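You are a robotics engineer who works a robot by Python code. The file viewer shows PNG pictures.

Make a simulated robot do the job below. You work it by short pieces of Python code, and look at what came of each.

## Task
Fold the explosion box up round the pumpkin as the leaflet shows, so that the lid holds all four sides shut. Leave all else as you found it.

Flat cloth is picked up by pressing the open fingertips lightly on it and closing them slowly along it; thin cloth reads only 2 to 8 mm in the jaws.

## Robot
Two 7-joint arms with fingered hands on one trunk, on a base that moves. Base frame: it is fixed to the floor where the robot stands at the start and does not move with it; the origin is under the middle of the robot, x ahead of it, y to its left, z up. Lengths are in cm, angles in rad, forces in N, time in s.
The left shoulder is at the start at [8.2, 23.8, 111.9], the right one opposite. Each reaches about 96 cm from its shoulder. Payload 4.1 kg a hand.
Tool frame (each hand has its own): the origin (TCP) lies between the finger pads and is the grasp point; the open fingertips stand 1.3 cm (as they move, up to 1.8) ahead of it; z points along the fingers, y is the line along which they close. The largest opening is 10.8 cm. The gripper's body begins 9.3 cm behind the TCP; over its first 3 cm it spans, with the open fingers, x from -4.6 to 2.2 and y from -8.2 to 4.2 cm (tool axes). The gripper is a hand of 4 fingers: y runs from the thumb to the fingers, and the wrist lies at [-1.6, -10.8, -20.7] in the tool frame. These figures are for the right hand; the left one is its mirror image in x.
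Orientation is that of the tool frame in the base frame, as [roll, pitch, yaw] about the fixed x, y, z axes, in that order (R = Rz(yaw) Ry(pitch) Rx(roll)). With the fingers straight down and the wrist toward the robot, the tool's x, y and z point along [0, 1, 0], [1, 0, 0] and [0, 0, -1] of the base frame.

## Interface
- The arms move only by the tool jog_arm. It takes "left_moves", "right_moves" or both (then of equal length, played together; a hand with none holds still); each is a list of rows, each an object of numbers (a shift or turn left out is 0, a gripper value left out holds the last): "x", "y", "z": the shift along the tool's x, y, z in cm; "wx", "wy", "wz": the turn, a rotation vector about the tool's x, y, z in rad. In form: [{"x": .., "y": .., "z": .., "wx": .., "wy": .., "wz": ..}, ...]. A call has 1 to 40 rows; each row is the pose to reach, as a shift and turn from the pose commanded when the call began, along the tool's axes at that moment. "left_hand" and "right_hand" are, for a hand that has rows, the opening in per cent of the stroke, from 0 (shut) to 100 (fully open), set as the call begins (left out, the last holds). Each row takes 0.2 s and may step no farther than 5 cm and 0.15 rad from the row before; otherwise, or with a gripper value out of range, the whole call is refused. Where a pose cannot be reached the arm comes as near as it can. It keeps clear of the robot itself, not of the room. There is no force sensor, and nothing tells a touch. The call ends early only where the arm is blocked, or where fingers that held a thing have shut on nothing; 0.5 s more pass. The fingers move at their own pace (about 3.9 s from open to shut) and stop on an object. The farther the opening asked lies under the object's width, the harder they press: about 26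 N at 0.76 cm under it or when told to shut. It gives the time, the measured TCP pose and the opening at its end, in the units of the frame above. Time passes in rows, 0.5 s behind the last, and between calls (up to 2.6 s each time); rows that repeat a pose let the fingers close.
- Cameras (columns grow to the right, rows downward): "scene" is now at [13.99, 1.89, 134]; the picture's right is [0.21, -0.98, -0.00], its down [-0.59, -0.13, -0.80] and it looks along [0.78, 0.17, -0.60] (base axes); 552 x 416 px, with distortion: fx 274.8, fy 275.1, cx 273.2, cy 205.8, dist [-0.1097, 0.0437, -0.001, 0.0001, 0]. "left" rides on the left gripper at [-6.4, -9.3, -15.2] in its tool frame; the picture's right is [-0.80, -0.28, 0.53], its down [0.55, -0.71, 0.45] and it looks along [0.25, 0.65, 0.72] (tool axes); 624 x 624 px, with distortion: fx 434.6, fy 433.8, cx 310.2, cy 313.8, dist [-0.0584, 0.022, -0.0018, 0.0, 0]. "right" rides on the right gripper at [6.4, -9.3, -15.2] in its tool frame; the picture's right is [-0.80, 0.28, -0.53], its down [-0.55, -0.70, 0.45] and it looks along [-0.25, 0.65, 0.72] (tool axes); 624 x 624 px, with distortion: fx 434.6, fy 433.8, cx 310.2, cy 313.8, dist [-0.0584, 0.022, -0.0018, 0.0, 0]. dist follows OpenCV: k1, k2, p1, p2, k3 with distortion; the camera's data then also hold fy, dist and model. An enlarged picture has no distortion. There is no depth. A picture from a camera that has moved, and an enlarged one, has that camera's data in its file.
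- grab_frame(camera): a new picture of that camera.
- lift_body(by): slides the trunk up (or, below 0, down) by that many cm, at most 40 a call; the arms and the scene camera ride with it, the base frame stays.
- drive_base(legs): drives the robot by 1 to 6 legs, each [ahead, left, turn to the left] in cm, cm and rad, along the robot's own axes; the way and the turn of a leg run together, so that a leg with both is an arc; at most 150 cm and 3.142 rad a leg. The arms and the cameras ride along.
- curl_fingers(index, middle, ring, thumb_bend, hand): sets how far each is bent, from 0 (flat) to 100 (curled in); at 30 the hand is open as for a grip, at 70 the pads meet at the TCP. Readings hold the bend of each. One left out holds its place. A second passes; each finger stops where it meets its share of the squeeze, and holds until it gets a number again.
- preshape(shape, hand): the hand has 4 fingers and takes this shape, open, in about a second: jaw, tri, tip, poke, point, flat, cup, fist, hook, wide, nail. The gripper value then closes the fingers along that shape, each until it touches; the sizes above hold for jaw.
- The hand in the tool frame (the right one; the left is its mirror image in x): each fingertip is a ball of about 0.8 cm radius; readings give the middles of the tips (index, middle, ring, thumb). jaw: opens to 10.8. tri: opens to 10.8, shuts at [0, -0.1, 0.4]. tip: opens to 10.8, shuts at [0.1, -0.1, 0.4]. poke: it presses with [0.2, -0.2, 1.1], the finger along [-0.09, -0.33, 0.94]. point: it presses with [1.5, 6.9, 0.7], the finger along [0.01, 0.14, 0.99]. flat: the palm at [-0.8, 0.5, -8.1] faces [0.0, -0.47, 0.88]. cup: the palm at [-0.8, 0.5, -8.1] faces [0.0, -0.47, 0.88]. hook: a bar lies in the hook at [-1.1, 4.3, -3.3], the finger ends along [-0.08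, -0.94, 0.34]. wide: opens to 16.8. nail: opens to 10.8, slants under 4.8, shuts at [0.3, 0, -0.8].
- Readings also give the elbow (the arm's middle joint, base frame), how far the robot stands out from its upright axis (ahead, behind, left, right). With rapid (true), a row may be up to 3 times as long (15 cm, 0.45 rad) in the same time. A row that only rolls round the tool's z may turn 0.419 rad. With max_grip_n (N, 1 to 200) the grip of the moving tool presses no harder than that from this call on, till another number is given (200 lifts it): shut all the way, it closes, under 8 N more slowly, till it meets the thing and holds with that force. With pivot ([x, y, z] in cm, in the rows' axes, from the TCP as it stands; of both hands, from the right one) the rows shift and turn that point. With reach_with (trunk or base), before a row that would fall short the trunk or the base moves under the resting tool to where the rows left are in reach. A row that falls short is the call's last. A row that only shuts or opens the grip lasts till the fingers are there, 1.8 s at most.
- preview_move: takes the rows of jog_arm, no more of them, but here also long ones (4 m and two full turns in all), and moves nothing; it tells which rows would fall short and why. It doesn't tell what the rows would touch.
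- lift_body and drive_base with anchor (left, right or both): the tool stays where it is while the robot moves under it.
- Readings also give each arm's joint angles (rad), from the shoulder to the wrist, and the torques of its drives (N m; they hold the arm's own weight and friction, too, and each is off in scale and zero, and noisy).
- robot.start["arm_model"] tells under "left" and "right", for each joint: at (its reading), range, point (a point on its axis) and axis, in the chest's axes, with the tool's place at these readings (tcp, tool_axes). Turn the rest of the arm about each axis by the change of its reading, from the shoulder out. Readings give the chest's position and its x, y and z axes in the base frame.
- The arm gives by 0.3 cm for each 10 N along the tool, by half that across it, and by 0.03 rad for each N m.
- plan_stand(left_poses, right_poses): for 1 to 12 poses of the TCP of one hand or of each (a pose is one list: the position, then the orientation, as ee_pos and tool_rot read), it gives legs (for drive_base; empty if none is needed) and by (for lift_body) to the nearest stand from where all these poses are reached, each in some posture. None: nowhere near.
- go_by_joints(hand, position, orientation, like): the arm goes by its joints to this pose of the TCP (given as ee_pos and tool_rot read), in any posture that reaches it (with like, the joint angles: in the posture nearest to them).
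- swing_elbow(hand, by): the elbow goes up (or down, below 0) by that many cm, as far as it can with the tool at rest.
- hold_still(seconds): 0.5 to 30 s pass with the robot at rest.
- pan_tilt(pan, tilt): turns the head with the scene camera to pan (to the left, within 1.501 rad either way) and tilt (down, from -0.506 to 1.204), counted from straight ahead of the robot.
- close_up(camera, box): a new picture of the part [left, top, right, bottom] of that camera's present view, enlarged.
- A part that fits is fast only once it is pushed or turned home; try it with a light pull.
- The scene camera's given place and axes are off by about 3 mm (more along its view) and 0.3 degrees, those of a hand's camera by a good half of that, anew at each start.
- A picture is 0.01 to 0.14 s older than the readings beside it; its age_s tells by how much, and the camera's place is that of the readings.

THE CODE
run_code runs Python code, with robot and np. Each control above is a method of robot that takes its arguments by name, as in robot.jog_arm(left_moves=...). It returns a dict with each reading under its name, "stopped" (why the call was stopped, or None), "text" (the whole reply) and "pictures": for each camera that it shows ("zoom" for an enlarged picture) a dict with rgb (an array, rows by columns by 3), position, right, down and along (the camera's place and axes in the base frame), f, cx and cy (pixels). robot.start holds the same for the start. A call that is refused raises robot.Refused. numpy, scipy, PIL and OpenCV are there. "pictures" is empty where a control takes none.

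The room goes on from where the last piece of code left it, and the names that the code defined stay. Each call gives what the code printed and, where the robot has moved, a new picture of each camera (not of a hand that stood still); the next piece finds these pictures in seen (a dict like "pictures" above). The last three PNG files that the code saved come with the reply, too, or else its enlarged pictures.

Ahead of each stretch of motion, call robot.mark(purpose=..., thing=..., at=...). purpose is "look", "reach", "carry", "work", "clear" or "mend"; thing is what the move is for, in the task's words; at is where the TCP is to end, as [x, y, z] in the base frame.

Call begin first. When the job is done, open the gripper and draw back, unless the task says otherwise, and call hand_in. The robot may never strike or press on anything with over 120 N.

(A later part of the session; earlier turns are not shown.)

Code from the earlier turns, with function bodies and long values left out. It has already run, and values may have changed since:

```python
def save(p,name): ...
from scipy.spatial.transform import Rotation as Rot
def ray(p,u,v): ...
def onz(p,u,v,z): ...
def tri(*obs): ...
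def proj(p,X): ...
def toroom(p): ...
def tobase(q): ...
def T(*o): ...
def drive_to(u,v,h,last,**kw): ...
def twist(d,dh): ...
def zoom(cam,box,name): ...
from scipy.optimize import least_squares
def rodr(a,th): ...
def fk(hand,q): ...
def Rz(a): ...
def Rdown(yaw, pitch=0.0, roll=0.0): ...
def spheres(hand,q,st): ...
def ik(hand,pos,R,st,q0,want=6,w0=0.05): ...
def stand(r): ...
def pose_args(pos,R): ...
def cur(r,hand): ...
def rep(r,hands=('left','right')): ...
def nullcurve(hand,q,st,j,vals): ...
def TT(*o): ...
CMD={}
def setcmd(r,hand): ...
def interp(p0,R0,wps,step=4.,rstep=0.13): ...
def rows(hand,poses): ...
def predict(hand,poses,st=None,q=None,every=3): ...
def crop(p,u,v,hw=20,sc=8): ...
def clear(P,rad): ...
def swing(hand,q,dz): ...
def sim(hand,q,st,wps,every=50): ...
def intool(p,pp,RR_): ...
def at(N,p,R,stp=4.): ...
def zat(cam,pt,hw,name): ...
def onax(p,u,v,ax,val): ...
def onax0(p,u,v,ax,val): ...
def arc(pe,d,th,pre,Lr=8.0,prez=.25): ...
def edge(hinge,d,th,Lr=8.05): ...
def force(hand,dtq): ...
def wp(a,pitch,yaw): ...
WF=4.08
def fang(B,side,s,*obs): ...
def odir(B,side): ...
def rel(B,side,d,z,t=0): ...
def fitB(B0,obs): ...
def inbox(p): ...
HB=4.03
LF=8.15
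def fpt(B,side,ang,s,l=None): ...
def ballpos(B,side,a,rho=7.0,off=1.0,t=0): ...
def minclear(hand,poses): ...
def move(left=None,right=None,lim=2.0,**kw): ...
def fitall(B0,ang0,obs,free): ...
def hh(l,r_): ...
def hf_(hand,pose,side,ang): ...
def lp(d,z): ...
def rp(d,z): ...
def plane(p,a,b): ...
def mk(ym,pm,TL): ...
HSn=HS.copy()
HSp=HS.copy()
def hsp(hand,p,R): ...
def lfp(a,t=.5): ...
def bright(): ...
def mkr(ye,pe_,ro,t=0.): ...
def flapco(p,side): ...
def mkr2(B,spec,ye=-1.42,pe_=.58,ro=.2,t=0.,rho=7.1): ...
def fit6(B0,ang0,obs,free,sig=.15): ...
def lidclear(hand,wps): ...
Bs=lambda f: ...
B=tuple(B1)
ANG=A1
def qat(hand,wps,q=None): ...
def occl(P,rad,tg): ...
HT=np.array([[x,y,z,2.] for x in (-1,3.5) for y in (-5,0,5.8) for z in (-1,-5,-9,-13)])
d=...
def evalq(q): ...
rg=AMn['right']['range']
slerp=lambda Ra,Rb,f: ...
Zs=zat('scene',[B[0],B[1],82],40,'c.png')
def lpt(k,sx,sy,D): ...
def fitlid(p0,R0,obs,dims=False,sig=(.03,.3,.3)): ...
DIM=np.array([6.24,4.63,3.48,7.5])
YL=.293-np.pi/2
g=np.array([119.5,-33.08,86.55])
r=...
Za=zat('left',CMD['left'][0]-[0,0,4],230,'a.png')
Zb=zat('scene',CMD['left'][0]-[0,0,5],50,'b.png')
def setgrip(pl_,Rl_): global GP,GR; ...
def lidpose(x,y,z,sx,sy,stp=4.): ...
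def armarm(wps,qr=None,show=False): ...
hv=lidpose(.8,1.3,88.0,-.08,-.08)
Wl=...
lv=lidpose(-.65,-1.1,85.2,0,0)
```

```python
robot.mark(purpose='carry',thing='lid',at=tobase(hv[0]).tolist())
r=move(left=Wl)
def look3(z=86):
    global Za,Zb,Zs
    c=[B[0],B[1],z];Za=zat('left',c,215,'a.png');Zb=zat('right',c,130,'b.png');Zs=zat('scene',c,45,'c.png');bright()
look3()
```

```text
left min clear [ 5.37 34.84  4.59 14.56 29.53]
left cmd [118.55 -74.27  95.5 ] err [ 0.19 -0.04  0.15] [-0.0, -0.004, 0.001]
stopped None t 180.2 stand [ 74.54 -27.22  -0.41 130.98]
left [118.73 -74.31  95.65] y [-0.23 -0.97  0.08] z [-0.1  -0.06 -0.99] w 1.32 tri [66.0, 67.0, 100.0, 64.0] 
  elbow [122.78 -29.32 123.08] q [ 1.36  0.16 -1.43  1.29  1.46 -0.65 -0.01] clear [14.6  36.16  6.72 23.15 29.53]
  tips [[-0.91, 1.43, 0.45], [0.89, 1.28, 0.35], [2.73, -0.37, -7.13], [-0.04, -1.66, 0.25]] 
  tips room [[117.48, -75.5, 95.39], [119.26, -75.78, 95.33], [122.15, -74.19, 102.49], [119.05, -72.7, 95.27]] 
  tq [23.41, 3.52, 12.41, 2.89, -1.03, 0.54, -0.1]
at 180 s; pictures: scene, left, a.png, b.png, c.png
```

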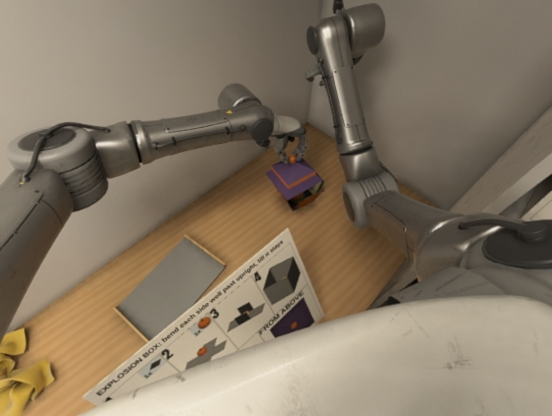

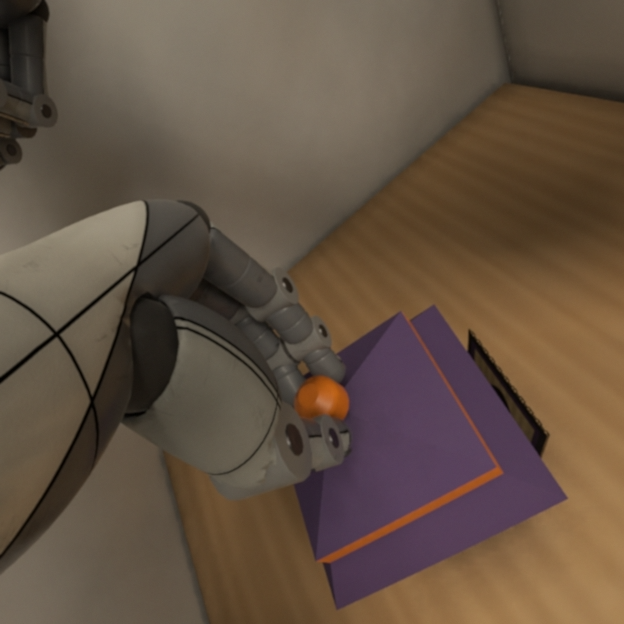

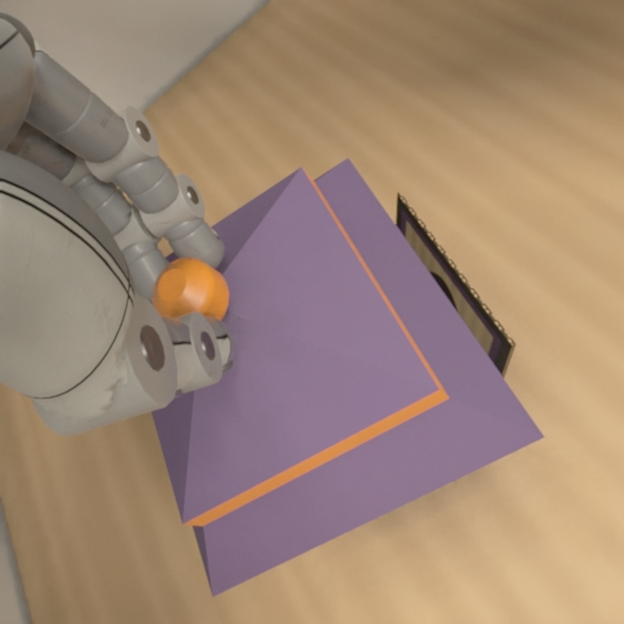

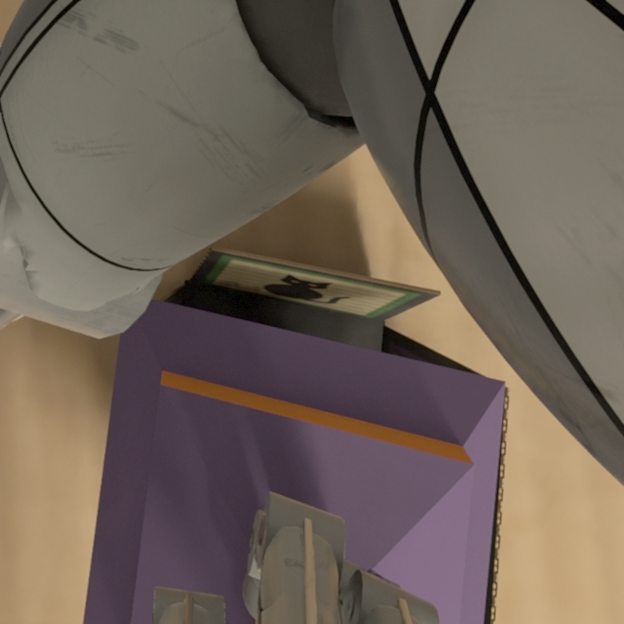

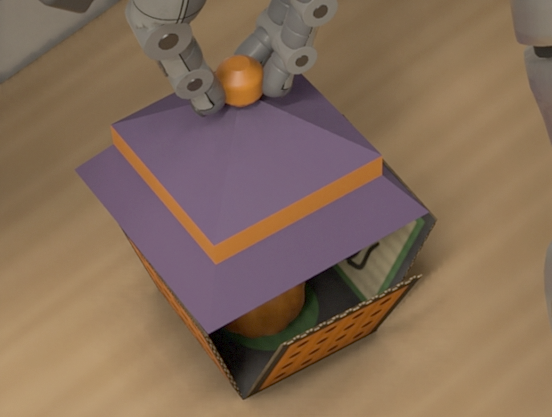

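```python
def lidnow():
    ph,Rh=cur(r,'left');return ph+Rh@GP,Rh@GR
def fitboth(ob,ol,free=(),sb=.15,sd=.05):
    cams=list({id(o[0]):o[0] for o in ol+ob}.values());ci={id(c):i for i,c in enumerate(cams)};p0,R0=lidnow();nf=len(free)
    def f(x):
        R_=Rot.from_rotvec(x[3:6]).as_matrix()@R0;D=DIM+x[6:10];b=np.array(B)+x[10:13];an=dict(ANG);an.update(zip(free,x[13:13+nf]));off=x[13+nf:].reshape(-1,3);e=[]
        for p,u,v,k,sx,sy in ol:
            X=tobase(x[:3]+R_@lpt(k,sx,sy,D)+off[ci[id(p)]]);e+=list((proj(p,X)[0]-[u,v])/p['f']*np.linalg.norm(X-p['position'])/.05)
        for p,u,v,sd_,s_,l in ob:
            X=tobase(fpt(b,sd_,an[sd_],s_,l)+off[ci[id(p)]]);e+=list((proj(p,X)[0]-[u,v])/p['f']*np.linalg.norm(X-p['position'])/.06)
        return np.r_[e,off.ravel()/.2,x[6:10]/sd,x[10:13]/[sb,sb,sb/15]]
    s=least_squares(f,np.r_[p0,np.zeros(10),[ANG[k] for k in free],np.zeros(3*len(cams))]);x=s.x;R_=Rot.from_rotvec(x[3:6]).as_matrix()@R0;b=np.array(B)+x[10:13]
    pr=Rz(-b[2])@(x[:3]-[b[0],b[1],0]);Rr=Rz(-b[2])@R_
    print('lid in box',pr,'slopes',Rr[2,:2].round(3).tolist(),'yaw',round((Rr[1,0]-Rr[0,1])/2,3),'\nB',b.round(3).tolist(),dict(zip(free,x[13:13+nf].round(1).tolist())),'dim',DIM+x[6:10],'off',x[13+nf:],'\nres',s.fun[:2*len(ol+ob)]*.05)
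    return pr,Rr,b
ol=[(Za,350,158,0,-1,-1),(Za,544,436,0,-1,1),(Za,213,597,0,1,1),(Za,301,167,1,-1,-1),(Za,443,389,1,-1,1),(Za,183,523,1,1,1),(Za,191,294,2,0,0),
(Zb,505,381,0,-1,-1),(Zb,473,463,1,-1,-1),(Zb,161,385,1,1,-1),
(Zs,75,169,0,1,1),(Zs,207,334,0,-1,1),(Zs,429,212,0,-1,-1),(Zs,112,125,1,1,1),(Zs,215,245,1,-1,1),(Zs,382,156,1,-1,-1),(Zs,239,80,2,0,0)]
ob=[(Za,400,193,'near',1,8),(Za,514,344,'near',-1,8),(Zb,213,248,'right',1,8),(Zb,440,292,'right',-1,8),(Zb,507,388,'near',1,8),(Zs,283,343,'near',-1,8),(Zs,420,276,'near',1,8),(Zs,436,219,'right',-1,8),(Zs,244,400,'left',1,0)]
pr,Rr,b=fitboth(ob,ol)
pr,Rr,b=fitboth(ob,ol,('near','right'))
```

```text
lid in box [ 0.93  1.28 87.88] slopes [-0.081, -0.071] yaw -0.004 
B [116.763, -75.753, -0.22] {} dim [6.24 4.61 3.53 7.5 ] off [-0.03  0.11 -0.17  0.04 -0.03 -0.02  0.02 -0.04 -0.23] 
res [-0.06 -0.03  0.04  0.02 -0.01 -0.03  0.07 -0.   -0.08  0.    0.03  0.02
  0.01  0.02 -0.02  0.01 -0.    0.01  0.03 -0.02 -0.04 -0.    0.05 -0.04
 -0.01 -0.   -0.05 -0.   -0.02  0.04  0.01  0.    0.06 -0.01 -0.05 -0.04
  0.03  0.02 -0.02 -0.03 -0.01 -0.02  0.02  0.04 -0.05  0.1   0.03 -0.08
  0.05  0.01 -0.03 -0.02]
lid in box [ 0.92  1.31 87.9 ] slopes [-0.08, -0.071] yaw -0.002 
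B [116.757, -75.769, -0.222] {'near': 72.5, 'right': 69.8} dim [6.23 4.6  3.53 7.5 ] off [-0.03  0.11 -0.17  0.05 -0.08  0.02 -0.01 -0.03 -0.2 ] 
res [-0.05 -0.03  0.05  0.02 -0.01 -0.03  0.07 -0.   -0.07  0.    0.03  0.02
  0.01  0.02 -0.02  0.01 -0.    0.01  0.03 -0.02 -0.03 -0.    0.05 -0.04
 -0.01 -0.01 -0.04 -0.   -0.02  0.04  0.01 -0.    0.06 -0.01 -0.05 -0.05
  0.01  0.02 -0.02 -0.01  0.    0.02  0.01 -0.   -0.05  0.1   0.04 -0.07
  0.02  0.03 -0.02 -0.02]
at 180 s; pictures: none, as the robot has not moved
```

```python
CO=np.array([.12,0,-.11])
def LP(x,y,z,sx,sy,stp=4.): return lidpose(x-CO[0],y-CO[1],z-CO[2],sx,sy-.007,stp)
Wl=[LP(.9,1.3,86.9,-.08,-.075),LP(.88,1.28,86.2,-.08,-.078),LP(.85,1.25,85.8,-.08,-.08),LP(.7,1.0,85.75,-.08,-.08),LP(.35,.45,85.85,-.08,-.08),LP(0,-.15,86.15,-.08,-.08),LP(-.4,-.7,86.22,-.08,-.08),LP(-.65,-1.05,86.22,-.08,-.08),LP(-.8,-1.25,86.22,-.08,-.08)]
robot.mark(purpose='work',thing='lid over the four sides',at=tobase(Wl[-1][0]).tolist())
r=move(left=Wl)
look3()
```

```text
left min clear [13.39 33.62  6.57 20.33 27.54]
left cmd [116.32 -76.32  93.82] err [ 0.06 -0.22  0.01] [-0.002, -0.001, -0.002]
stopped None t 182.5 stand [ 74.52 -27.23  -0.41 130.98]
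left [116.38 -76.55  93.83] y [-0.23 -0.97  0.09] z [-0.1  -0.07 -0.99] w 1.3 tri [66.0, 68.0, 100.0, 64.0] 
  elbow [120.98 -31.26 121.51] q [ 1.34  0.08 -1.44  1.22  1.42 -0.63 -0.  ] clear [13.47 33.57  8.9  21.32 27.48]
  tips [[-1.03, 1.3, 0.37], [0.95, 1.15, 0.31], [2.73, -0.37, -7.13], [-0.04, -1.66, 0.25]] 
  tips room [[115.04, -77.58, 93.66], [117.0, -77.91, 93.54], [119.82, -76.38, 100.65], [116.7, -74.95, 93.44]] 
  tq [22.99, 2.88, 11.52, 3.19, -1.14, 0.56, -0.02]
at 182 s; pictures: scene, left, a.png, b.png, c.png
```

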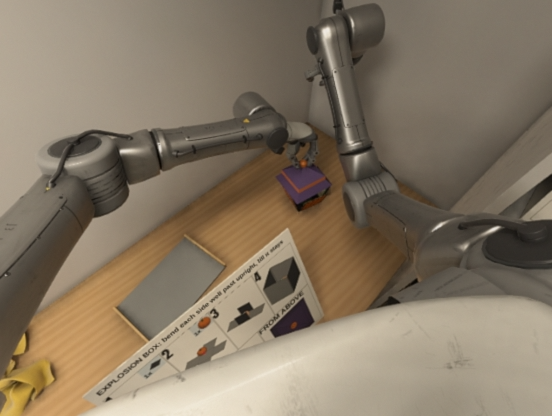

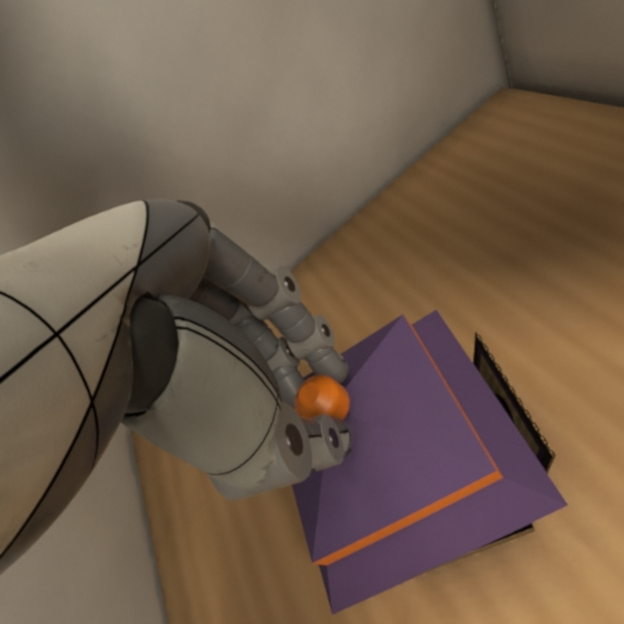

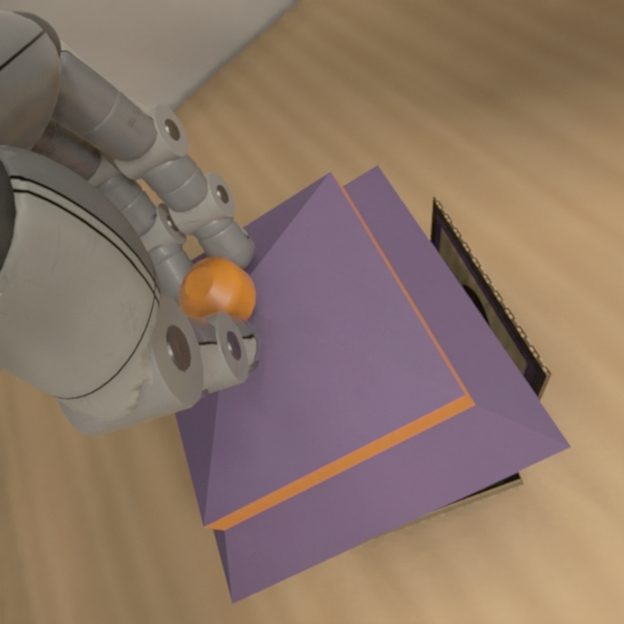

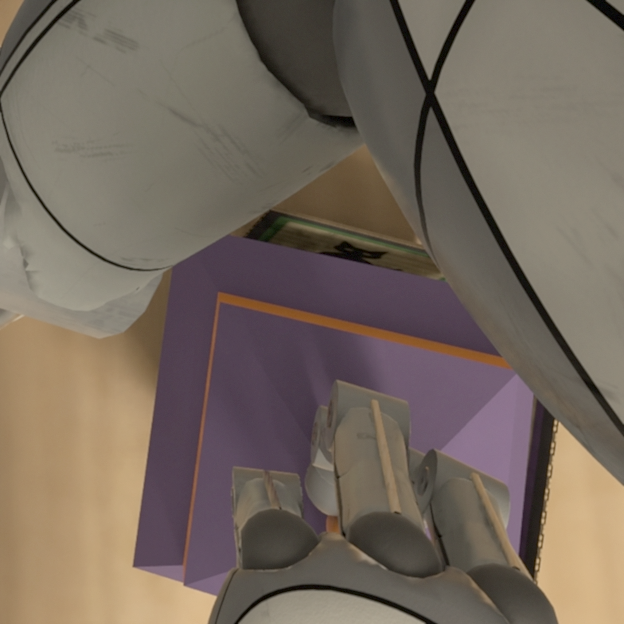

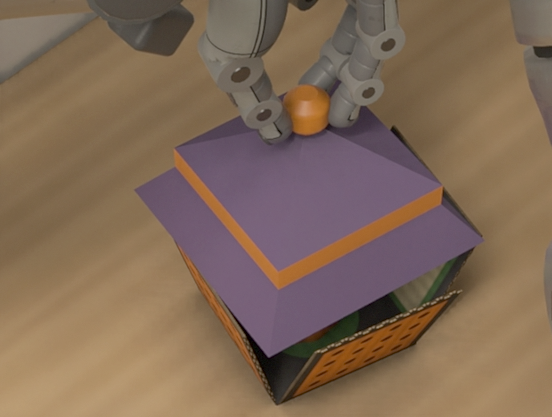

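```python
ol=[(Za,379,165,0,-1,-1),(Za,571,446,0,-1,1),(Za,233,602,0,1,1),(Za,331,172,1,-1,-1),(Za,469,394,1,-1,1),(Za,204,526,1,1,1),(Za,218,293,2,0,0),
(Zb,133,567,0,1,1),(Zb,219,302,1,1,-1),(Zb,184,585,1,1,1),
(Zs,135,190,0,1,1),(Zs,269,358,0,-1,1),(Zs,484,239,0,-1,-1),(Zs,174,148,1,1,1),(Zs,279,272,1,-1,1),(Zs,442,186,1,-1,-1),(Zs,306,110,2,0,0)]
ob=[(Za,435,198,'near',1,8),(Za,550,374,'near',-1,8),(Za,522,482,'left',1,8),(Zb,270,209,'right',1,8),(Zs,316,351,'near',-1,8),(Zs,461,291,'near',1,8),(Zs,393,125,'right',1,8),(Zs,277,404,'left',1,0),(Zs,415,345,'near',1,0)]
pr,Rr,b=fitboth(ob,ol,('near','right','left'),sb=3)
X6,A6=fit6(b,ANG,ob,['near','right','left'])
Zk=zoom('left',[400,440,580,620],'a.png');Zk2=zat('scene',rel(b,'near',5,83,-4),18,'b.png')
```

```text
lid in box [ 0.73  0.47 86.16] slopes [-0.057, -0.061] yaw 0.065 
B [115.011, -77.005, -0.298] {'near': 72.5, 'right': 70.4, 'left': 71.3} dim [6.21 4.6  3.53 7.5 ] off [ 0.    0.11 -0.16  0.07 -0.1   0.04 -0.08 -0.02 -0.16] 
res [-0.06 -0.02  0.   -0.02  0.01  0.02  0.04 -0.03 -0.04  0.02  0.06  0.03
  0.02  0.04  0.   -0.01  0.01  0.02 -0.01  0.   -0.03 -0.05  0.   -0.07
  0.02  0.07  0.01  0.01 -0.02  0.02  0.03  0.    0.04 -0.03  0.   -0.1
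 -0.03  0.01 -0.01  0.01  0.    0.01 -0.03  0.06  0.02 -0.05  0.01  0.01
 -0.01  0.02 -0.07  0.  ]
B [115.001, -76.97, -0.296] tilt deg (about far axis, about left axis) [ 0.05 -0.  ] {'near': 72.5, 'right': 70.3, 'left': 71.5} off [ 0.03  0.12 -0.17  0.06 -0.11 -0.02 -0.1  -0.01 -0.08] res [ 0.01 -0.08 -0.02  0.04 -0.01  0.01  0.01  0.01 -0.01  0.06  0.05 -0.08
  0.03 -0.01 -0.    0.02 -0.07 -0.01]
at 182 s; pictures: a.png, b.png
```

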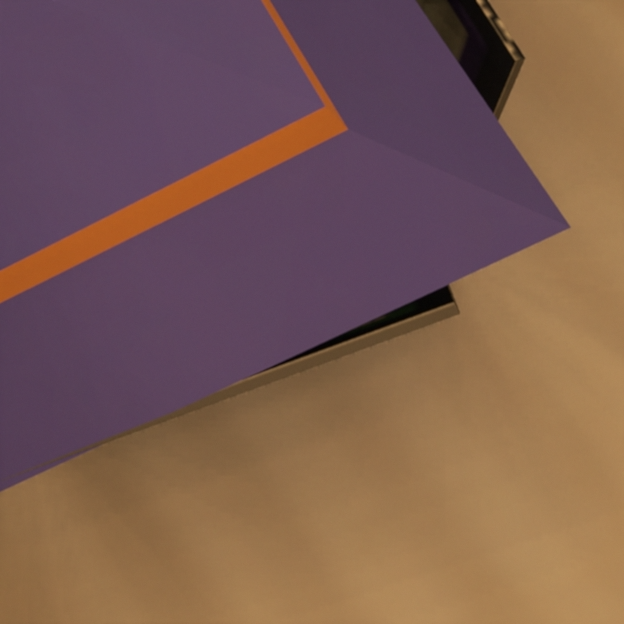

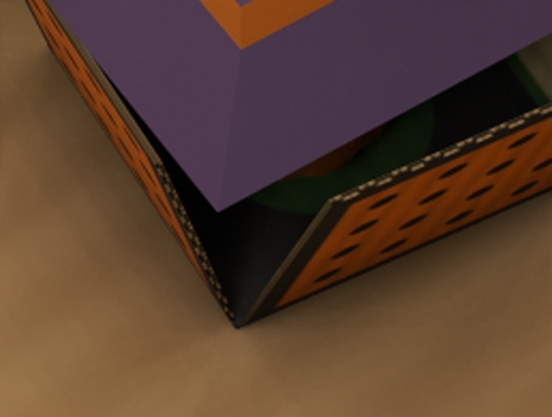

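```python
B=tuple(b)
import linecache
print(HSp[:8]);st=stand(r);q0=np.array(r['right_joint angles'])
def boxpts(Bx,cx,cy):
    # surface points of flaps and of the lid (level, shifted toward corner cx,cy), room frame
    P=[]
    for s in ANG:
        th=np.radians(ANG[s])
        P+=[rel(Bx,s,HB+.08+l*np.cos(th),78+l*np.sin(th),t) for l in np.linspace(0,LF,9) for t in np.linspace(-WF,WF,9)]
    F=np.array(P);P=[];c=Rz(Bx[2])@[cx*.8,cy*1.25,0]
    for s in ANG:
        for hw,z in ((6.25,0),(5.4,1.2),(4.63,3.5),(2.5,5)):
            P+=[rel(Bx,s,hw,85.0+z+dz,t)+c for t in np.linspace(-hw,hw,9) for dz in (0,1.8)]
    return F,np.array(P)
def leftsph(Bx,cx,cy):
    Rh=Rz(Bx[2])@GR.T;p=np.array([Bx[0],Bx[1],85.2])+Rz(Bx[2])@[cx*.8,cy*1.25,0]-Rh@GP
    ql=qat('left',[(p,Rh)]);P,ra,t,Rt,_=spheres('left',ql,st);H=HT.copy();H[:,1]=np.clip(H[:,1],-4,4)
    return np.r_[P[1:],t+H[:,:3]@Rt.T],np.r_[ra[1:],H[:,3]],clear(P,ra).min(axis=1)
def mkeval(Bx,cx,cy,mode):
    F,Lp_=boxpts(Bx,cx,cy);PL_,rL_,cL=leftsph(Bx,cx,cy);Rb=Rz(Bx[2]);c0=np.array([Bx[0],Bx[1],78.])
    H=HSp if mode=='point' else HSn;tips=[0,13] if mode=='V' else [0];k=[i for i in range(len(H)) if i not in tips]
    def ev(q):
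        P,rad,t,Rt,el=spheres('right',q,st);Hh=t+H[:,:3]@Rt.T;rh=H[:,3]
        A=np.r_[P,Hh];ra=np.r_[rad,rh];cl=clear(A,ra).min(axis=1)
        dF=(np.linalg.norm(Hh[k][:,None]-F[None],axis=2)-rh[k][:,None]).min();dL=(np.linalg.norm(A[:,None]-Lp_[None],axis=2)-ra[:,None]).min()
        dA=(np.linalg.norm(A[1:,None]-PL_[None],axis=2)-ra[1:,None]-rL_[None]).min();tb=(Hh[k,2]-rh[k]).min()-78
        b_=(Hh[tips]-c0)@Rb*[cx,cy,1]
        if mode=='V':
            i,j=(0,1) if cx*cy<0 else (1,0)   # index on the x face at the far right corner
            e=[b_[i,0]-5.1-.33*b_[i,2],b_[j,1]-5.1-.36*b_[j,2],max(b_[i,1]-3,0),max(b_[j,0]-3,0),max(1.4-b_[0,2],0),max(1.4-b_[1,2],0),max(b_[0,2]-3,0),max(b_[1,2]-3,0)]
        else: e=[b_[0,0]-4.85,b_[0,1]-4.85,b_[0,2]-1.4]
        return np.array(e),np.r_[cl[[0,1,2,4]],dA,dL,dF,tb],t,Rt,el
    return ev,cL
WANT=np.array([4,4,4,4,4,1.5,.5,.7])
def solve(Bx,cx,cy,mode,seeds):
    ev,cL=mkeval(Bx,cx,cy,mode);best=None
    for qs in seeds:
        def f(q):
            e,m,_,_,_=ev(q);return np.r_[e*3,np.maximum(WANT-m,0)*[.5,.5,.5,.5,.5,1.5,3,3],(q-q0)*.08]
        s=least_squares(f,np.clip(qs,rg[:,0]+.11,rg[:,1]-.11),bounds=(rg[:,0]+.1,rg[:,1]-.1),max_nfev=60)
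        if best is None or s.cost<best.cost:best=s
    e,m,t,Rt,el=ev(best.x);print(np.round(Bx,2),cx,cy,mode,round(best.cost,2),'q',best.x,'m',m,'e',abs(e).max().round(2),'\n     y',Rt[:,1],'z',Rt[:,2],'el',el,'left cl',cL[[0,2]]);return best.x
import time;t0=time.time()
for mode in ('V','point'):
  for cx in (1,-1):
    for Bx in (B,(118,-71,-.3)):
        seeds=[qat('right',[(rel(Bx,'right',5,80,cx*4),Rdown(y,p_,ro))]) for y,p_,ro in ((-.5,0,.7),(-1.3,.6,.5))]
        solve(Bx,cx,-1,mode,seeds)
print(time.time()-t0)
```

```text
[[ 1.58  6.71  0.19  0.9 ]
 [ 1.55  6.45 -1.6   1.25]
 [ 1.5   6.   -2.9   1.  ]
 [ 1.4   5.6  -4.1   1.4 ]
 [ 1.15  4.3  -6.3   1.2 ]
 [ 0.9   3.   -8.6   1.5 ]
 [-1.   -0.42 -5.05  0.9 ]
 [-1.    1.2  -3.6   1.2 ]]
[115.01 -77.    -0.3 ] 1 -1 V 13.7 q [ 0.32  0.23  0.4   1.39  1.01 -1.4  -0.83] m [11.29  0.25 15.26  4.15  1.06 -1.02 -0.02  0.55] e 0.56 
     y [0.95 0.15 0.28] z [ 0.21  0.36 -0.91] el [ 81.58 -66.5   96.94] left cl [13.57 11.12]
[118.  -71.   -0.3] 1 -1 V 16.52 q [ 0.3   0.23  0.18  1.47  0.92 -1.33 -0.4 ] m [10.81  0.77 12.01  9.78  1.32 -0.69 -0.25  1.51] e 1.11 
     y [0.99 0.01 0.1 ] z [ 0.09  0.45 -0.89] el [ 81.23 -65.68  96.51] left cl [12.63  8.11]
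[115.01 -77.    -0.3 ] -1 -1 V 0.96 q [-0.14 -0.06  0.23  1.9   0.25 -0.86  0.79] m [ 6.23  2.66 27.05 18.67  6.49  0.74  1.11  1.45] e 0.13 
     y [ 0.33 -0.94 -0.09] z [ 0.67  0.29 -0.68] el [ 69.73 -49.54  92.7 ] left cl [12.5  12.65]
[118.  -71.   -0.3] -1 -1 V 0.01 q [-0.25  0.26 -0.26  1.74 -0.29 -0.35  1.77] m [ 4.    4.   24.04 24.55  7.88  1.5   1.22  0.7 ] e 0.0 
     y [ 0.34 -0.94 -0.02] z [ 0.8   0.3  -0.52] el [ 61.22 -57.14  94.22] left cl [11.11  8.43]
[115.01 -77.    -0.3 ] 1 -1 point 1.28 q [ 0.33  0.11  0.71  1.41  0.78 -1.6  -0.37] m [ 7.63  3.9  19.3   3.32  6.5   1.23  0.16  0.64] e 0.31 
     y [ 0.95 -0.3  -0.04] z [ 0.17  0.65 -0.74] el [ 83.11 -62.9   96.1 ] left cl [13.57 11.12]
[118.  -71.   -0.3] 1 -1 point 0.31 q [ 0.38  0.15  0.52  1.34  0.82 -1.7  -0.16] m [ 7.84  4.   16.18  3.44  5.8   1.38  0.34  0.69] e 0.12 
     y [ 0.96 -0.16 -0.24] z [-0.04  0.76 -0.65] el [ 84.88 -64.35  97.2 ] left cl [12.63  8.11]
[115.01 -77.    -0.3 ] -1 -1 point 2.35 q [-0.04  0.12  0.28  1.99  0.57 -1.62  1.09] m [12.58  1.53 28.78 16.69  4.48  0.41  0.54  1.22] e 0.18 
     y [ 0.29 -0.71 -0.65] z [ 0.42  0.7  -0.58] el [ 70.09 -57.55  93.05] left cl [12.5  12.65]
[118.  -71.   -0.3] -1 -1 point 1.41 q [-0.06  0.17  0.1   2.02  0.59 -1.58  1.11] m [11.21  2.96 25.83 19.95  4.61  0.55  0.45  1.31] e 0.2 
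     y [ 0.41 -0.66 -0.63] z [ 0.31  0.75 -0.59] el [ 68.92 -58.45  93.24] left cl [11.11  8.43]
4.212537527084351
at 182 s; pictures: none, as the robot has not moved
```

```python
def shifted(Bx,dx,dy): return tuple(np.r_[np.array(Bx[:2])+(Rz(Bx[2])@[dx,dy,0])[:2],Bx[2]])
rs=np.random.RandomState(1);SOL={}
for mode,cx,qs in (('V',-1,[-0.2,0.15,-0.1,1.8,-0.1,-0.5,1.4]),('point',1,[0.38,0.15,0.52,1.34,0.82,-1.7,-0.16]),('nail',1,[0.38,0.15,0.52,1.34,0.82,-1.7,-0.16]),('nail',-1,[-0.2,0.15,-0.1,1.8,-0.1,-0.5,.4]),('point',-1,[-0.2,0.15,-0.1,1.8,-0.1,-0.5,.4])):
    for Bx in (shifted(B,-cx*1.6,2.0),shifted(B,-cx*3,4.5)):
        SOL[mode,cx]=solve(Bx,cx,-1,mode,[np.array(qs)+rs.randn(7)*[.1,.1,.3,.2,.5,.3,.7]*(i>0) for i in range(6)])
print(r['stands out'])
Zq=zoom('scene',[300,120,552,310],'a.png')
```

```text
[117.13 -75.56  -0.3 ] -1 -1 V 0.22 q [-0.21  0.19 -0.09  1.8   0.03 -0.57  1.33] m [ 6.73  3.53 24.96 20.18  7.14  1.13  1.19  1.02] e 0.08 
     y [ 0.31 -0.95 -0.05] z [ 0.74  0.27 -0.62] el [ 63.72 -56.    93.52] left cl [13.21 10.53]
[119.2  -73.58  -0.3 ] -1 -1 V 0.01 q [-0.2   0.15 -0.11  1.74  0.01 -0.39  1.31] m [ 4.83  4.   22.84 21.86  7.51  1.5   1.2   1.12] e 0.0 
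     y [ 0.34 -0.94  0.03] z [ 0.8   0.28 -0.54] el [ 64.42 -54.8   93.28] left cl [13.46  8.47]
[114.07 -74.62  -0.3 ] 1 -1 point 0.89 q [ 0.34  0.09  0.71  1.43  0.77 -1.7  -0.36] m [ 7.04  4.48 20.24  3.33  6.51  1.3   0.21  0.66] e 0.25 
     y [ 0.97 -0.23 -0.09] z [ 0.1   0.69 -0.72] el [ 83.42 -62.32  96.03] left cl [11.87 11.43]
[113.46 -71.82  -0.3 ] 1 -1 point 0.44 q [ 0.31  0.11  0.62  1.45  0.8  -1.77 -0.24] m [ 7.73  4.   20.75  3.39  6.04  1.36  0.31  0.69] e 0.15 
     y [ 0.97 -0.17 -0.19] z [-0.    0.74 -0.67] el [ 82.64 -62.68  95.88] left cl [9.51 9.42]
[114.07 -74.62  -0.3 ] 1 -1 nail 2.38 q [ 0.4   0.15  0.63  1.28  0.84 -1.62 -0.4 ] m [ 8.    3.95 17.34  2.26  3.16  0.69  0.21  0.5 ] e 0.36 
     y [ 0.98 -0.17 -0.05] z [ 0.08  0.7  -0.71] el [ 85.21 -64.73  97.47] left cl [11.87 11.43]
[113.46 -71.82  -0.3 ] 1 -1 nail 1.33 q [ 0.38  0.14  0.55  1.32  0.86 -1.67 -0.36] m [ 7.82  3.95 17.54  3.32  3.1   0.68  0.39  0.49] e 0.17 
     y [ 0.99 -0.08 -0.09] z [-0.01  0.72 -0.7 ] el [ 84.61 -64.17  97.04] left cl [9.51 9.42]
[117.13 -75.56  -0.3 ] -1 -1 nail 1.11 q [-0.19  0.21 -0.02  1.89  0.35 -0.83  1.01] m [ 9.56  3.06 26.05 20.36  7.53  0.78  0.59  0.53] e 0.19 
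     y [ 0.45 -0.88 -0.16] z [ 0.6   0.43 -0.68] el [ 63.86 -57.19  93.65] left cl [13.21 10.53]
[119.2  -73.58  -0.3 ] -1 -1 nail 0.7 q [-0.15  0.19 -0.    1.87  0.45 -0.89  0.85] m [ 9.18  3.52 23.73 21.58  7.33  1.    0.48  0.53] e 0.19 
     y [ 0.55 -0.82 -0.16] z [ 0.54  0.49 -0.68] el [ 65.82 -57.32  93.35] left cl [13.46  8.47]
[117.13 -75.56  -0.3 ] -1 -1 point 0.01 q [-0.27  0.32 -0.27  2.   -0.01 -0.91  1.86] m [ 4.17  4.8  26.53 24.86  8.92  1.5   0.62  1.16] e 0.0 
     y [ 0.12 -0.91 -0.39] z [ 0.72  0.35 -0.59] el [ 59.63 -58.76  94.95] left cl [13.21 10.53]
[119.2  -73.58  -0.3 ] -1 -1 point 0.01 q [-0.22  0.1  -0.07  2.02  0.2  -1.06  1.41] m [ 4.93  5.08 24.46 26.29  9.3   1.5   0.69  1.28] e 0.0 
     y [ 0.22 -0.87 -0.44] z [ 0.67  0.47 -0.58] el [ 64.6  -52.7   93.13] left cl [13.46  8.47]
[74.0, 28.9, 31.2, 45.6]
at 182 s; pictures: a.png
```

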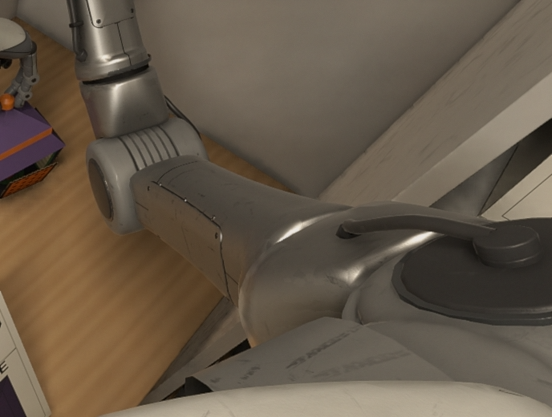

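```python
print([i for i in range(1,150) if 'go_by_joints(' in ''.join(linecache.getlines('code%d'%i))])
Rb=Rz(B[2]);c0=np.array([B[0],B[1],78.]);bx=lambda x,y,z:c0+Rb@np.array([x,y,z],float)
F,_=boxpts(B,0,0)
Lp_=np.array([rel(B,s,hw,85.55+z+dz,t)+Rb@[.75,1.15,0] for s in ANG for hw,z in ((6.25,0),(5.4,1.2),(4.63,3.5),(2.5,5)) for t in np.linspace(-hw,hw,11) for dz in (0,1.2,2.4)])
PL_,rL_,cL=leftsph(B,.9,.9)
kk=[i for i in range(len(HSn)) if i not in (0,13)]
def ev2(q,sh=np.zeros(3)):
    P,rad,t,Rt,el=spheres('right',q,st);Hh=t+HSn[:,:3]@Rt.T;rh=HSn[:,3];A=np.r_[P,Hh];ra=np.r_[rad,rh];cl=clear(A,ra).min(axis=1)
    dL=(np.linalg.norm(Hh[:,None]+sh-Lp_[None],axis=2)-rh[:,None]).min();dF=(np.linalg.norm(Hh[:,None]-F[None],axis=2)-rh[:,None]).min()
    dA=(np.linalg.norm(A[1:,None]+sh-PL_[None],axis=2)-ra[1:,None]-rL_[None]).min()
    return np.r_[cl,dA,dL,dF],t,Rt,el,(Hh[[0,13]]-c0)@Rb
def fV(q):
    m,t,Rt,el,b_=ev2(q,Rb@[2.3,3.0,0])
    return np.r_[(b_[0]-[-4.2,-7.8,4.7])*3,(b_[1]-[-7.6,-4.4,4.7])*3,np.maximum(np.array([6,6,4,1.5,4,5,1.2])-m[:7],0)*[.5,.5,.5,3,.5,.5,3],(q-q0)*.03]
for qs in ([-0.2,0.15,-0.1,1.8,-0.1,-0.5,1.4],[-0.3,0.0,0.1,1.8,.8,-0.5,.4],[-0.3,0.3,-0.3,1.8,-.8,-0.5,2.2]):
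    s=least_squares(fV,qs,bounds=(rg[:,0]+.1,rg[:,1]-.1));m,t,Rt,el,b_=ev2(s.x,Rb@[2.3,3,0]);print(round(s.cost,2),s.x,m,t,Rt[:,1],Rt[:,2],el,b_.ravel())
    P,rad,_,_,_=spheres('right',s.x,st);C=clear(P,rad);print('   ',C[1].argmin(),P[C[1].argmin()],C[0].argmin(),P[C[0].argmin()])
```

```text
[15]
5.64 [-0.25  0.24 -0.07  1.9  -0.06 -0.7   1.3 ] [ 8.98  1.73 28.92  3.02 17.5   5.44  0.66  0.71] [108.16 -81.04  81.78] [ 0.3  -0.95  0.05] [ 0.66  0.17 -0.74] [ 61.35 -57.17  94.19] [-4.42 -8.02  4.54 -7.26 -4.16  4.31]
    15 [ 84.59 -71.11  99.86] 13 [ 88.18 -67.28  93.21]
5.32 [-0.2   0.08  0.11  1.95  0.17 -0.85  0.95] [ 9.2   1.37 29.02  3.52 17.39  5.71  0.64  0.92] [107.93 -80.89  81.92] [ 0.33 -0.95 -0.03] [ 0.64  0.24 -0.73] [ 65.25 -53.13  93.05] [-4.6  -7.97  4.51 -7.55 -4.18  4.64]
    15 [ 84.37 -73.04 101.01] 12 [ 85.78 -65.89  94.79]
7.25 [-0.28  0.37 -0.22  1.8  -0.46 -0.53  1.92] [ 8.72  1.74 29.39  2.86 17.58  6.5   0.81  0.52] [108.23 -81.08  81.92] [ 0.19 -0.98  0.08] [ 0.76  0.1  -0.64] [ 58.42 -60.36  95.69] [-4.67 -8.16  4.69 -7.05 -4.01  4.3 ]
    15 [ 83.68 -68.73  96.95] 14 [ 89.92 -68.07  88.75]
at 182 s; pictures: none, as the robot has not moved
```

```python
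import cv2
def wristgeo(hand,q):
    tcp,R,p,a=fk(hand,q);Rc=Rz(st[2]);c=np.array([st[0],st[1],st[3]]);return p@Rc.T+c,a@Rc.T
p_,a_=wristgeo('right',r['right_joint angles']);print(p_,a_)
a7=(p_[6]-p_[5])/np.linalg.norm(p_[6]-p_[5]);e1=a_[5];e2=np.cross(a7,e1)
Zq=zoom('scene',[285,0,405,90],'a.png');im=Zq['rgb'].copy()
for t,col in ((-12,(255,0,0)),(-8,(0,255,0)),(-4,(0,0,255)),(0,(255,255,0)),(5,(0,255,255))):
    for ph in np.linspace(0,2*np.pi,60):
        u,v=proj(Zq,tobase(p_[5]+a7*t+5*(e1*np.cos(ph)+e2*np.sin(ph))))[0];cv2.circle(im,(int(u),int(v)),1,col,-1)
save(im,'a.png')
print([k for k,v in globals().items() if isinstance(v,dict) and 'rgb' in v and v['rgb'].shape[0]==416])
```

```text
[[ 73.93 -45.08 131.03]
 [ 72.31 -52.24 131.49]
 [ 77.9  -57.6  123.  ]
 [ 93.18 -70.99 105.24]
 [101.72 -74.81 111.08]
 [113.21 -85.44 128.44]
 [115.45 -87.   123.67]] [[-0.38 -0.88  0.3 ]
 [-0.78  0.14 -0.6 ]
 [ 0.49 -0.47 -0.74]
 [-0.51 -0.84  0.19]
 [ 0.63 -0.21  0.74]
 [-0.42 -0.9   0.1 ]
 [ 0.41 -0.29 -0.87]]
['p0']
at 182 s; pictures: a.png
```

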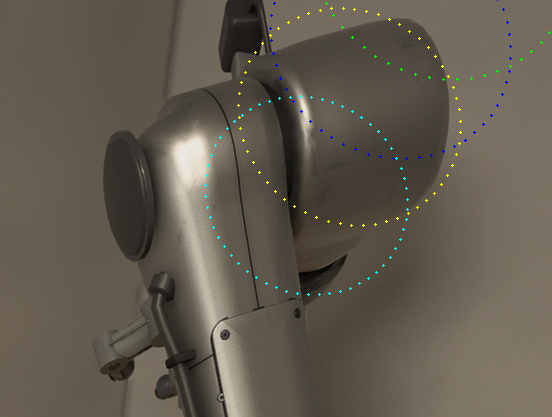

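```python
im=Zq['rgb'].copy()
for t,col in ((-9,(255,0,0)),(-4,(0,255,0)),(0,(255,255,0)),(3.5,(0,255,255))):
    for ph in np.linspace(0,2*np.pi,70):
        u,v=proj(Zq,tobase(p_[5]+e1*t+4.5*(a7*np.cos(ph)+e2*np.sin(ph))))[0];cv2.circle(im,(int(u),int(v)),1,col,-1)
save(im,'a.png')
Zq2=zoom('scene',[200,70,320,160],'b.png');im=Zq2['rgb'].copy()
pl2,al2=wristgeo('left',r['left_joint angles']);b7=(pl2[6]-pl2[5])/np.linalg.norm(pl2[6]-pl2[5]);f1=al2[5]*np.sign(al2[5]@(pl2[5]-pl2[4]));f2=np.cross(b7,f1)
for t,col in ((-9,(255,0,0)),(-4,(0,255,0)),(0,(255,255,0)),(3.5,(0,255,255))):
    for ph in np.linspace(0,2*np.pi,70):
        u,v=proj(Zq2,tobase(pl2[5]+f1*t+4.5*(b7*np.cos(ph)+f2*np.sin(ph))))[0];cv2.circle(im,(int(u),int(v)),1,col,-1)
save(im,'b.png');print(e1@(p_[5]-p_[4]))
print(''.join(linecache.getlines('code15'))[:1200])
```

```text
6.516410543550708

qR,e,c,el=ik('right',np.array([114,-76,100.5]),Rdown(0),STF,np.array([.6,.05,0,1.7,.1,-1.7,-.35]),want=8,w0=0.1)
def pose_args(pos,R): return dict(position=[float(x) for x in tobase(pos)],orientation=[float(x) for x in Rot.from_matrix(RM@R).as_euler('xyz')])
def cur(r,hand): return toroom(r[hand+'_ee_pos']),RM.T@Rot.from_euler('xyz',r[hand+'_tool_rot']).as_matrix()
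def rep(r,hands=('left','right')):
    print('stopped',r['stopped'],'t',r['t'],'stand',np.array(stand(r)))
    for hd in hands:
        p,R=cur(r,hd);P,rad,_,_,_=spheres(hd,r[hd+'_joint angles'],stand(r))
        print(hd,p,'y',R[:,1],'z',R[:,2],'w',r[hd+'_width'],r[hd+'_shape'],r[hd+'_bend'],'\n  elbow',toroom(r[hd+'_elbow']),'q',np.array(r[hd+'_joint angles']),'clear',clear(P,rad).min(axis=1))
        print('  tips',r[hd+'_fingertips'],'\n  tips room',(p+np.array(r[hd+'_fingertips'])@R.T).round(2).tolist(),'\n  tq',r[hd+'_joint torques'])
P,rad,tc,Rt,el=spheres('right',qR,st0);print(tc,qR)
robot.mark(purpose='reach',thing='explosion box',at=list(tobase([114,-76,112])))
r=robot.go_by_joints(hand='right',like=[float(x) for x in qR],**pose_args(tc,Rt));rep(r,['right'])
at 182 s; pictures: a.png, b.png
```

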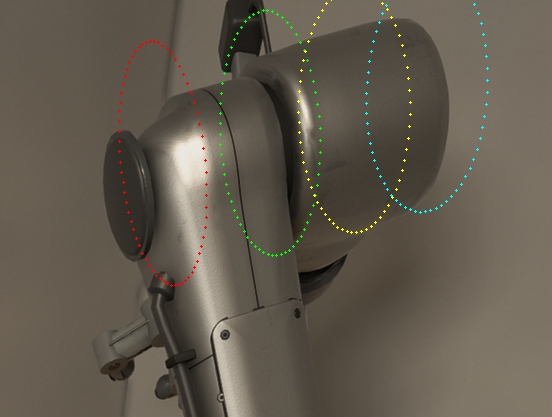

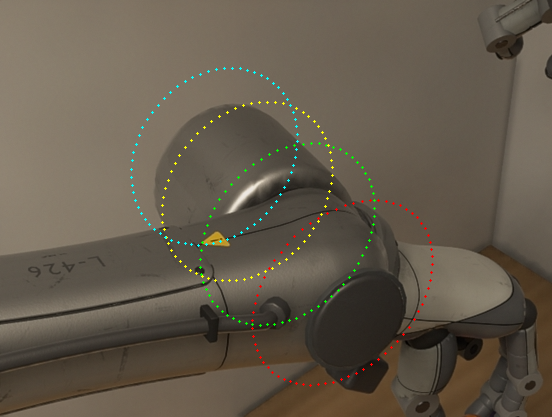

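```python
def spheres(hand,q,st):
    tcp,R,p,a=fk(hand,q)
    a5=a[4]*np.sign(a[4]@(p[5]-p[4])); e=p[4]+a5*(a5@(p[5]-p[4]))
    a7=(p[6]-p[5])/np.linalg.norm(p[6]-p[5])
    S=[(p[1],9)]+[(p[1]+(p[3]-p[1])*t,7) for t in np.linspace(.15,1,7)]+[(p[3]+(p[4]-p[3])*.5,6)]+[(p[4]+(e-p[4])*t,5.5) for t in np.linspace(0,1,6)]
    S+=[((p[5]+e)/2,5),(p[5],5),(p[5]+a7*2.5,5),(p[5]+a7*5,5)]+[(p[6]+a7*t,4.5) for t in (4,8)]
    S+=[(tcp+R@np.array([6.4 if hand=='right' else -6.4,-9.3,-15.2]),3.5)]
    Rc=Rz(st[2]);c=np.array([st[0],st[1],st[3]])
    return np.array([x for x,_ in S])@Rc.T+c,np.array([x for _,x in S]),Rc@tcp+c,Rc@R,Rc@p[3]+c
def fV(q):
    m,t,Rt,el,b_=ev2(q,Rb@[2.3,3.0,0])
    return np.r_[(b_[0]-[-4.2,-7.8,4.6])*4,(b_[1]-[-7.6,-4.4,4.6])*4,np.maximum(np.array([6,5,4,1.5,4,5,1.3])-m[:7],0)*[.5,.5,.5,3,.5,.5,4],(q-q0)*.03]
QS=[]
for qs in ([-0.2,0.15,-0.1,1.8,-0.1,-0.5,1.4],[-0.3,0.0,0.1,1.8,.8,-0.5,.4],[-0.3,0.3,-0.3,1.8,-.8,-0.5,2.2]):
    s=least_squares(fV,qs,bounds=(rg[:,0]+.1,rg[:,1]-.1));m,t,Rt,el,b_=ev2(s.x,Rb@[2.3,3,0]);print(round(s.cost,2),s.x,m,t,Rt[:,1],Rt[:,2],el,b_.ravel());QS.append(s.x)
    P,rad,_,_,_=spheres('right',s.x,st);C=clear(P,rad);print('   ',C[1].argmin(),P[C[1].argmin()],C[0].argmin(),P[C[0].argmin()])
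for f in np.linspace(0,1,11):
    m,t,Rt,el,b_=ev2(q0+(QS[0]-q0)*f);print(round(f,1),m,t,el)
```

```text
4.36 [-0.27  0.32 -0.07  1.89  0.18 -0.57  1.26] [11.69  0.34 28.85  3.19 17.07  6.59  1.01  0.92] [108.08 -80.91  81.94] [ 0.36 -0.93 -0.01] [ 0.72  0.28 -0.63] [ 59.35 -59.55  95.2 ] [-4.44 -7.94  4.5  -7.52 -4.26  4.52]
    11 [ 77.66 -66.66  92.75] 13 [ 86.17 -69.51  93.01]
4.33 [-0.27  0.31 -0.04  1.9   0.27 -0.58  1.18] [12.23  0.05 28.76  3.08 16.88  6.71  1.02  0.94] [108.1  -80.9   81.95] [ 0.38 -0.93 -0.02] [ 0.72  0.31 -0.62] [ 59.59 -59.36  95.08] [-4.39 -7.92  4.47 -7.55 -4.3   4.55]
    11 [ 77.74 -66.96  92.97] 13 [ 86.17 -70.02  93.39]
5.93 [-0.29  0.4  -0.18  1.8  -0.18 -0.38  1.71] [11.02 -0.36 28.98  3.   17.31  7.05  1.16  0.72] [108.26 -80.98  82.  ] [ 0.31 -0.95  0.04] [ 0.78  0.23 -0.58] [ 57.63 -61.43  96.26] [-4.42 -8.01  4.63 -7.3  -4.17  4.41]
    12 [ 80.13 -68.08  90.18] 14 [ 88.78 -70.22  89.01]
0.0 [11.57  4.67 11.21 20.24  8.97  3.48 19.17 23.62] [125.99 -89.8  109.31] [ 93.18 -70.99 105.24]
0.1 [11.73  3.46 12.06 17.84  8.35  3.54 16.39 20.32] [125.44 -90.23 105.61] [ 90.23 -70.5  102.84]
0.2 [12.    2.06 13.22 15.7   8.06  2.89 13.53 17.18] [124.57 -90.34 102.05] [ 87.09 -69.85 100.7 ]
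0.3 [12.48  0.2  14.59 13.86  8.12  1.93  9.73 14.09] [123.4  -90.15  98.64] [ 83.82 -69.04  98.86]
0.4 [13.24 -1.69 16.02 12.33  8.52 -0.04  6.02 10.91] [121.94 -89.64  95.43] [ 80.42 -68.07  97.33]
0.5 [14.   -1.45 17.6  11.12  9.26  0.22  2.77  7.66] [120.21 -88.82  92.44] [ 76.94 -66.95  96.12]
0.6 [13.93 -1.3  19.45 10.24 10.32 -0.81  0.98  4.29] [118.22 -87.72  89.71] [ 73.41 -65.7   95.24]
0.7 [13.58 -1.01 21.52  8.29 11.68  1.05 -0.37  1.65] [115.99 -86.35  87.26] [ 69.85 -64.32  94.71]
0.8 [13.1  -0.56 23.75  6.24 13.32  3.56 -0.98 -0.1 ] [113.54 -84.74  85.13] [ 66.3  -62.83  94.52]
0.9 [12.51  0.01 26.2   4.53 15.19  6.66 -0.27 -1.05] [110.9  -82.91  83.35] [ 62.79 -61.23  94.69]
1.0 [11.69  0.34 28.85  3.19 17.07  9.86  2.66  0.92] [108.08 -80.91  81.94] [ 59.35 -59.55  95.2 ]
at 182 s; pictures: none, as the robot has not moved
```

```python
def fV(q):
    m,t,Rt,el,b_=ev2(q,Rb@[2.2,2.9,0])
    e=[b_[0,0]+4.2,b_[0,1]+6.1+.37*b_[0,2],b_[1,0]+6.1+.32*b_[1,2],b_[1,1]+4.4]
    return np.r_[np.array(e)*[2,4,4,2],(b_[:,2]-4.6)*.6,np.maximum(np.array([6,5.5,4,2,4,5,1.1])-m[:7],0)*[1,1.2,.5,3,.5,.5,3],(q-q0)*.03,max(.03-q[1],0)*10]
QS=[];rs=np.random.RandomState(0)
for i in range(7):
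    qs=np.array([-0.2,0.08,0.0,1.9,0.,-0.7,1.2])+rs.randn(7)*[.05,.05,.15,.1,.4,.2,.4]
    s=least_squares(fV,qs,bounds=(rg[:,0]+.1,rg[:,1]-.1));m,t,Rt,el,b_=ev2(s.x,Rb@[2.2,2.9,0]);print(round(s.cost,2),s.x,m,t,Rt[:,1],Rt[:,2],el,b_.ravel());QS.append((s.cost,s.x))
qV=min(QS,key=lambda x:x[0])[1]
```

```text
2.47 [-0.06  0.01  0.31  1.93  0.35 -1.22  0.81] [ 9.26  4.67 28.65  1.86 16.79  4.83  0.73  0.92] [108.04 -80.3   81.15] [ 0.35 -0.89 -0.29] [ 0.55  0.44 -0.71] [ 71.17 -53.41  92.64] [-4.51 -7.37  3.11 -7.51 -3.88  4.47]
1.85 [-0.23  0.1  -0.02  1.89 -0.2  -0.72  1.14] [ 6.33  4.93 28.8   2.19 18.    4.66  0.67  0.87] [108.21 -81.    81.28] [ 0.29 -0.94  0.14] [ 0.6   0.07 -0.8 ] [ 64.16 -52.96  93.22] [-4.37 -7.86  4.31 -7.19 -4.02  3.62]
2.2 [-0.15 -0.03  0.16  1.93  0.03 -0.89  0.78] [ 6.13  5.05 28.36  2.11 17.91  4.69  0.77  0.99] [108.31 -80.75  80.68] [ 0.36 -0.93  0.05] [ 0.54  0.17 -0.82] [ 68.89 -50.22  92.7 ] [-4.15 -7.58  3.49 -7.22 -3.89  3.29]
10.03 [-0.23  0.09 -0.    1.98 -0.22 -0.86  1.24] [ 6.77  5.12 30.5   5.02 17.35  5.28  0.22  0.96] [106.94 -81.49  83.81] [ 0.19 -0.98  0.08] [ 0.61  0.05 -0.79] [ 64.19 -52.66  93.2 ] [-5.66 -8.85  6.69 -8.05 -4.7   6.31]
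2.02 [-0.17  0.07  0.09  1.93  0.05 -0.93  0.94] [ 7.81  5.12 28.5   2.47 17.84  5.05  0.79  1.01] [108.25 -80.56  80.78] [ 0.34 -0.94 -0.03] [ 0.55  0.22 -0.81] [ 66.83 -53.15  92.85] [-4.29 -7.49  3.42 -7.29 -3.74  3.56]
1.96 [-0.18  0.04  0.08  1.92 -0.03 -0.85  0.93] [ 6.61  5.03 28.56  2.2  17.92  4.79  0.78  0.98] [108.25 -80.74  80.81] [ 0.33 -0.94  0.05] [ 0.56  0.15 -0.82] [ 66.84 -51.74  92.82] [-4.28 -7.63  3.64 -7.24 -3.85  3.4 ]
11.35 [-0.26  0.15 -0.06  1.94 -0.39 -0.7   1.22] [ 6.64  4.99 29.96  4.67 17.53  4.18  0.18  1.28] [106.99 -82.2   84.4 ] [ 0.3  -0.91  0.29] [ 0.58 -0.07 -0.81] [ 62.22 -54.    93.65] [-5.22 -9.16  7.77 -8.   -5.49  6.4 ]
at 182 s; pictures: none, as the robot has not moved
```

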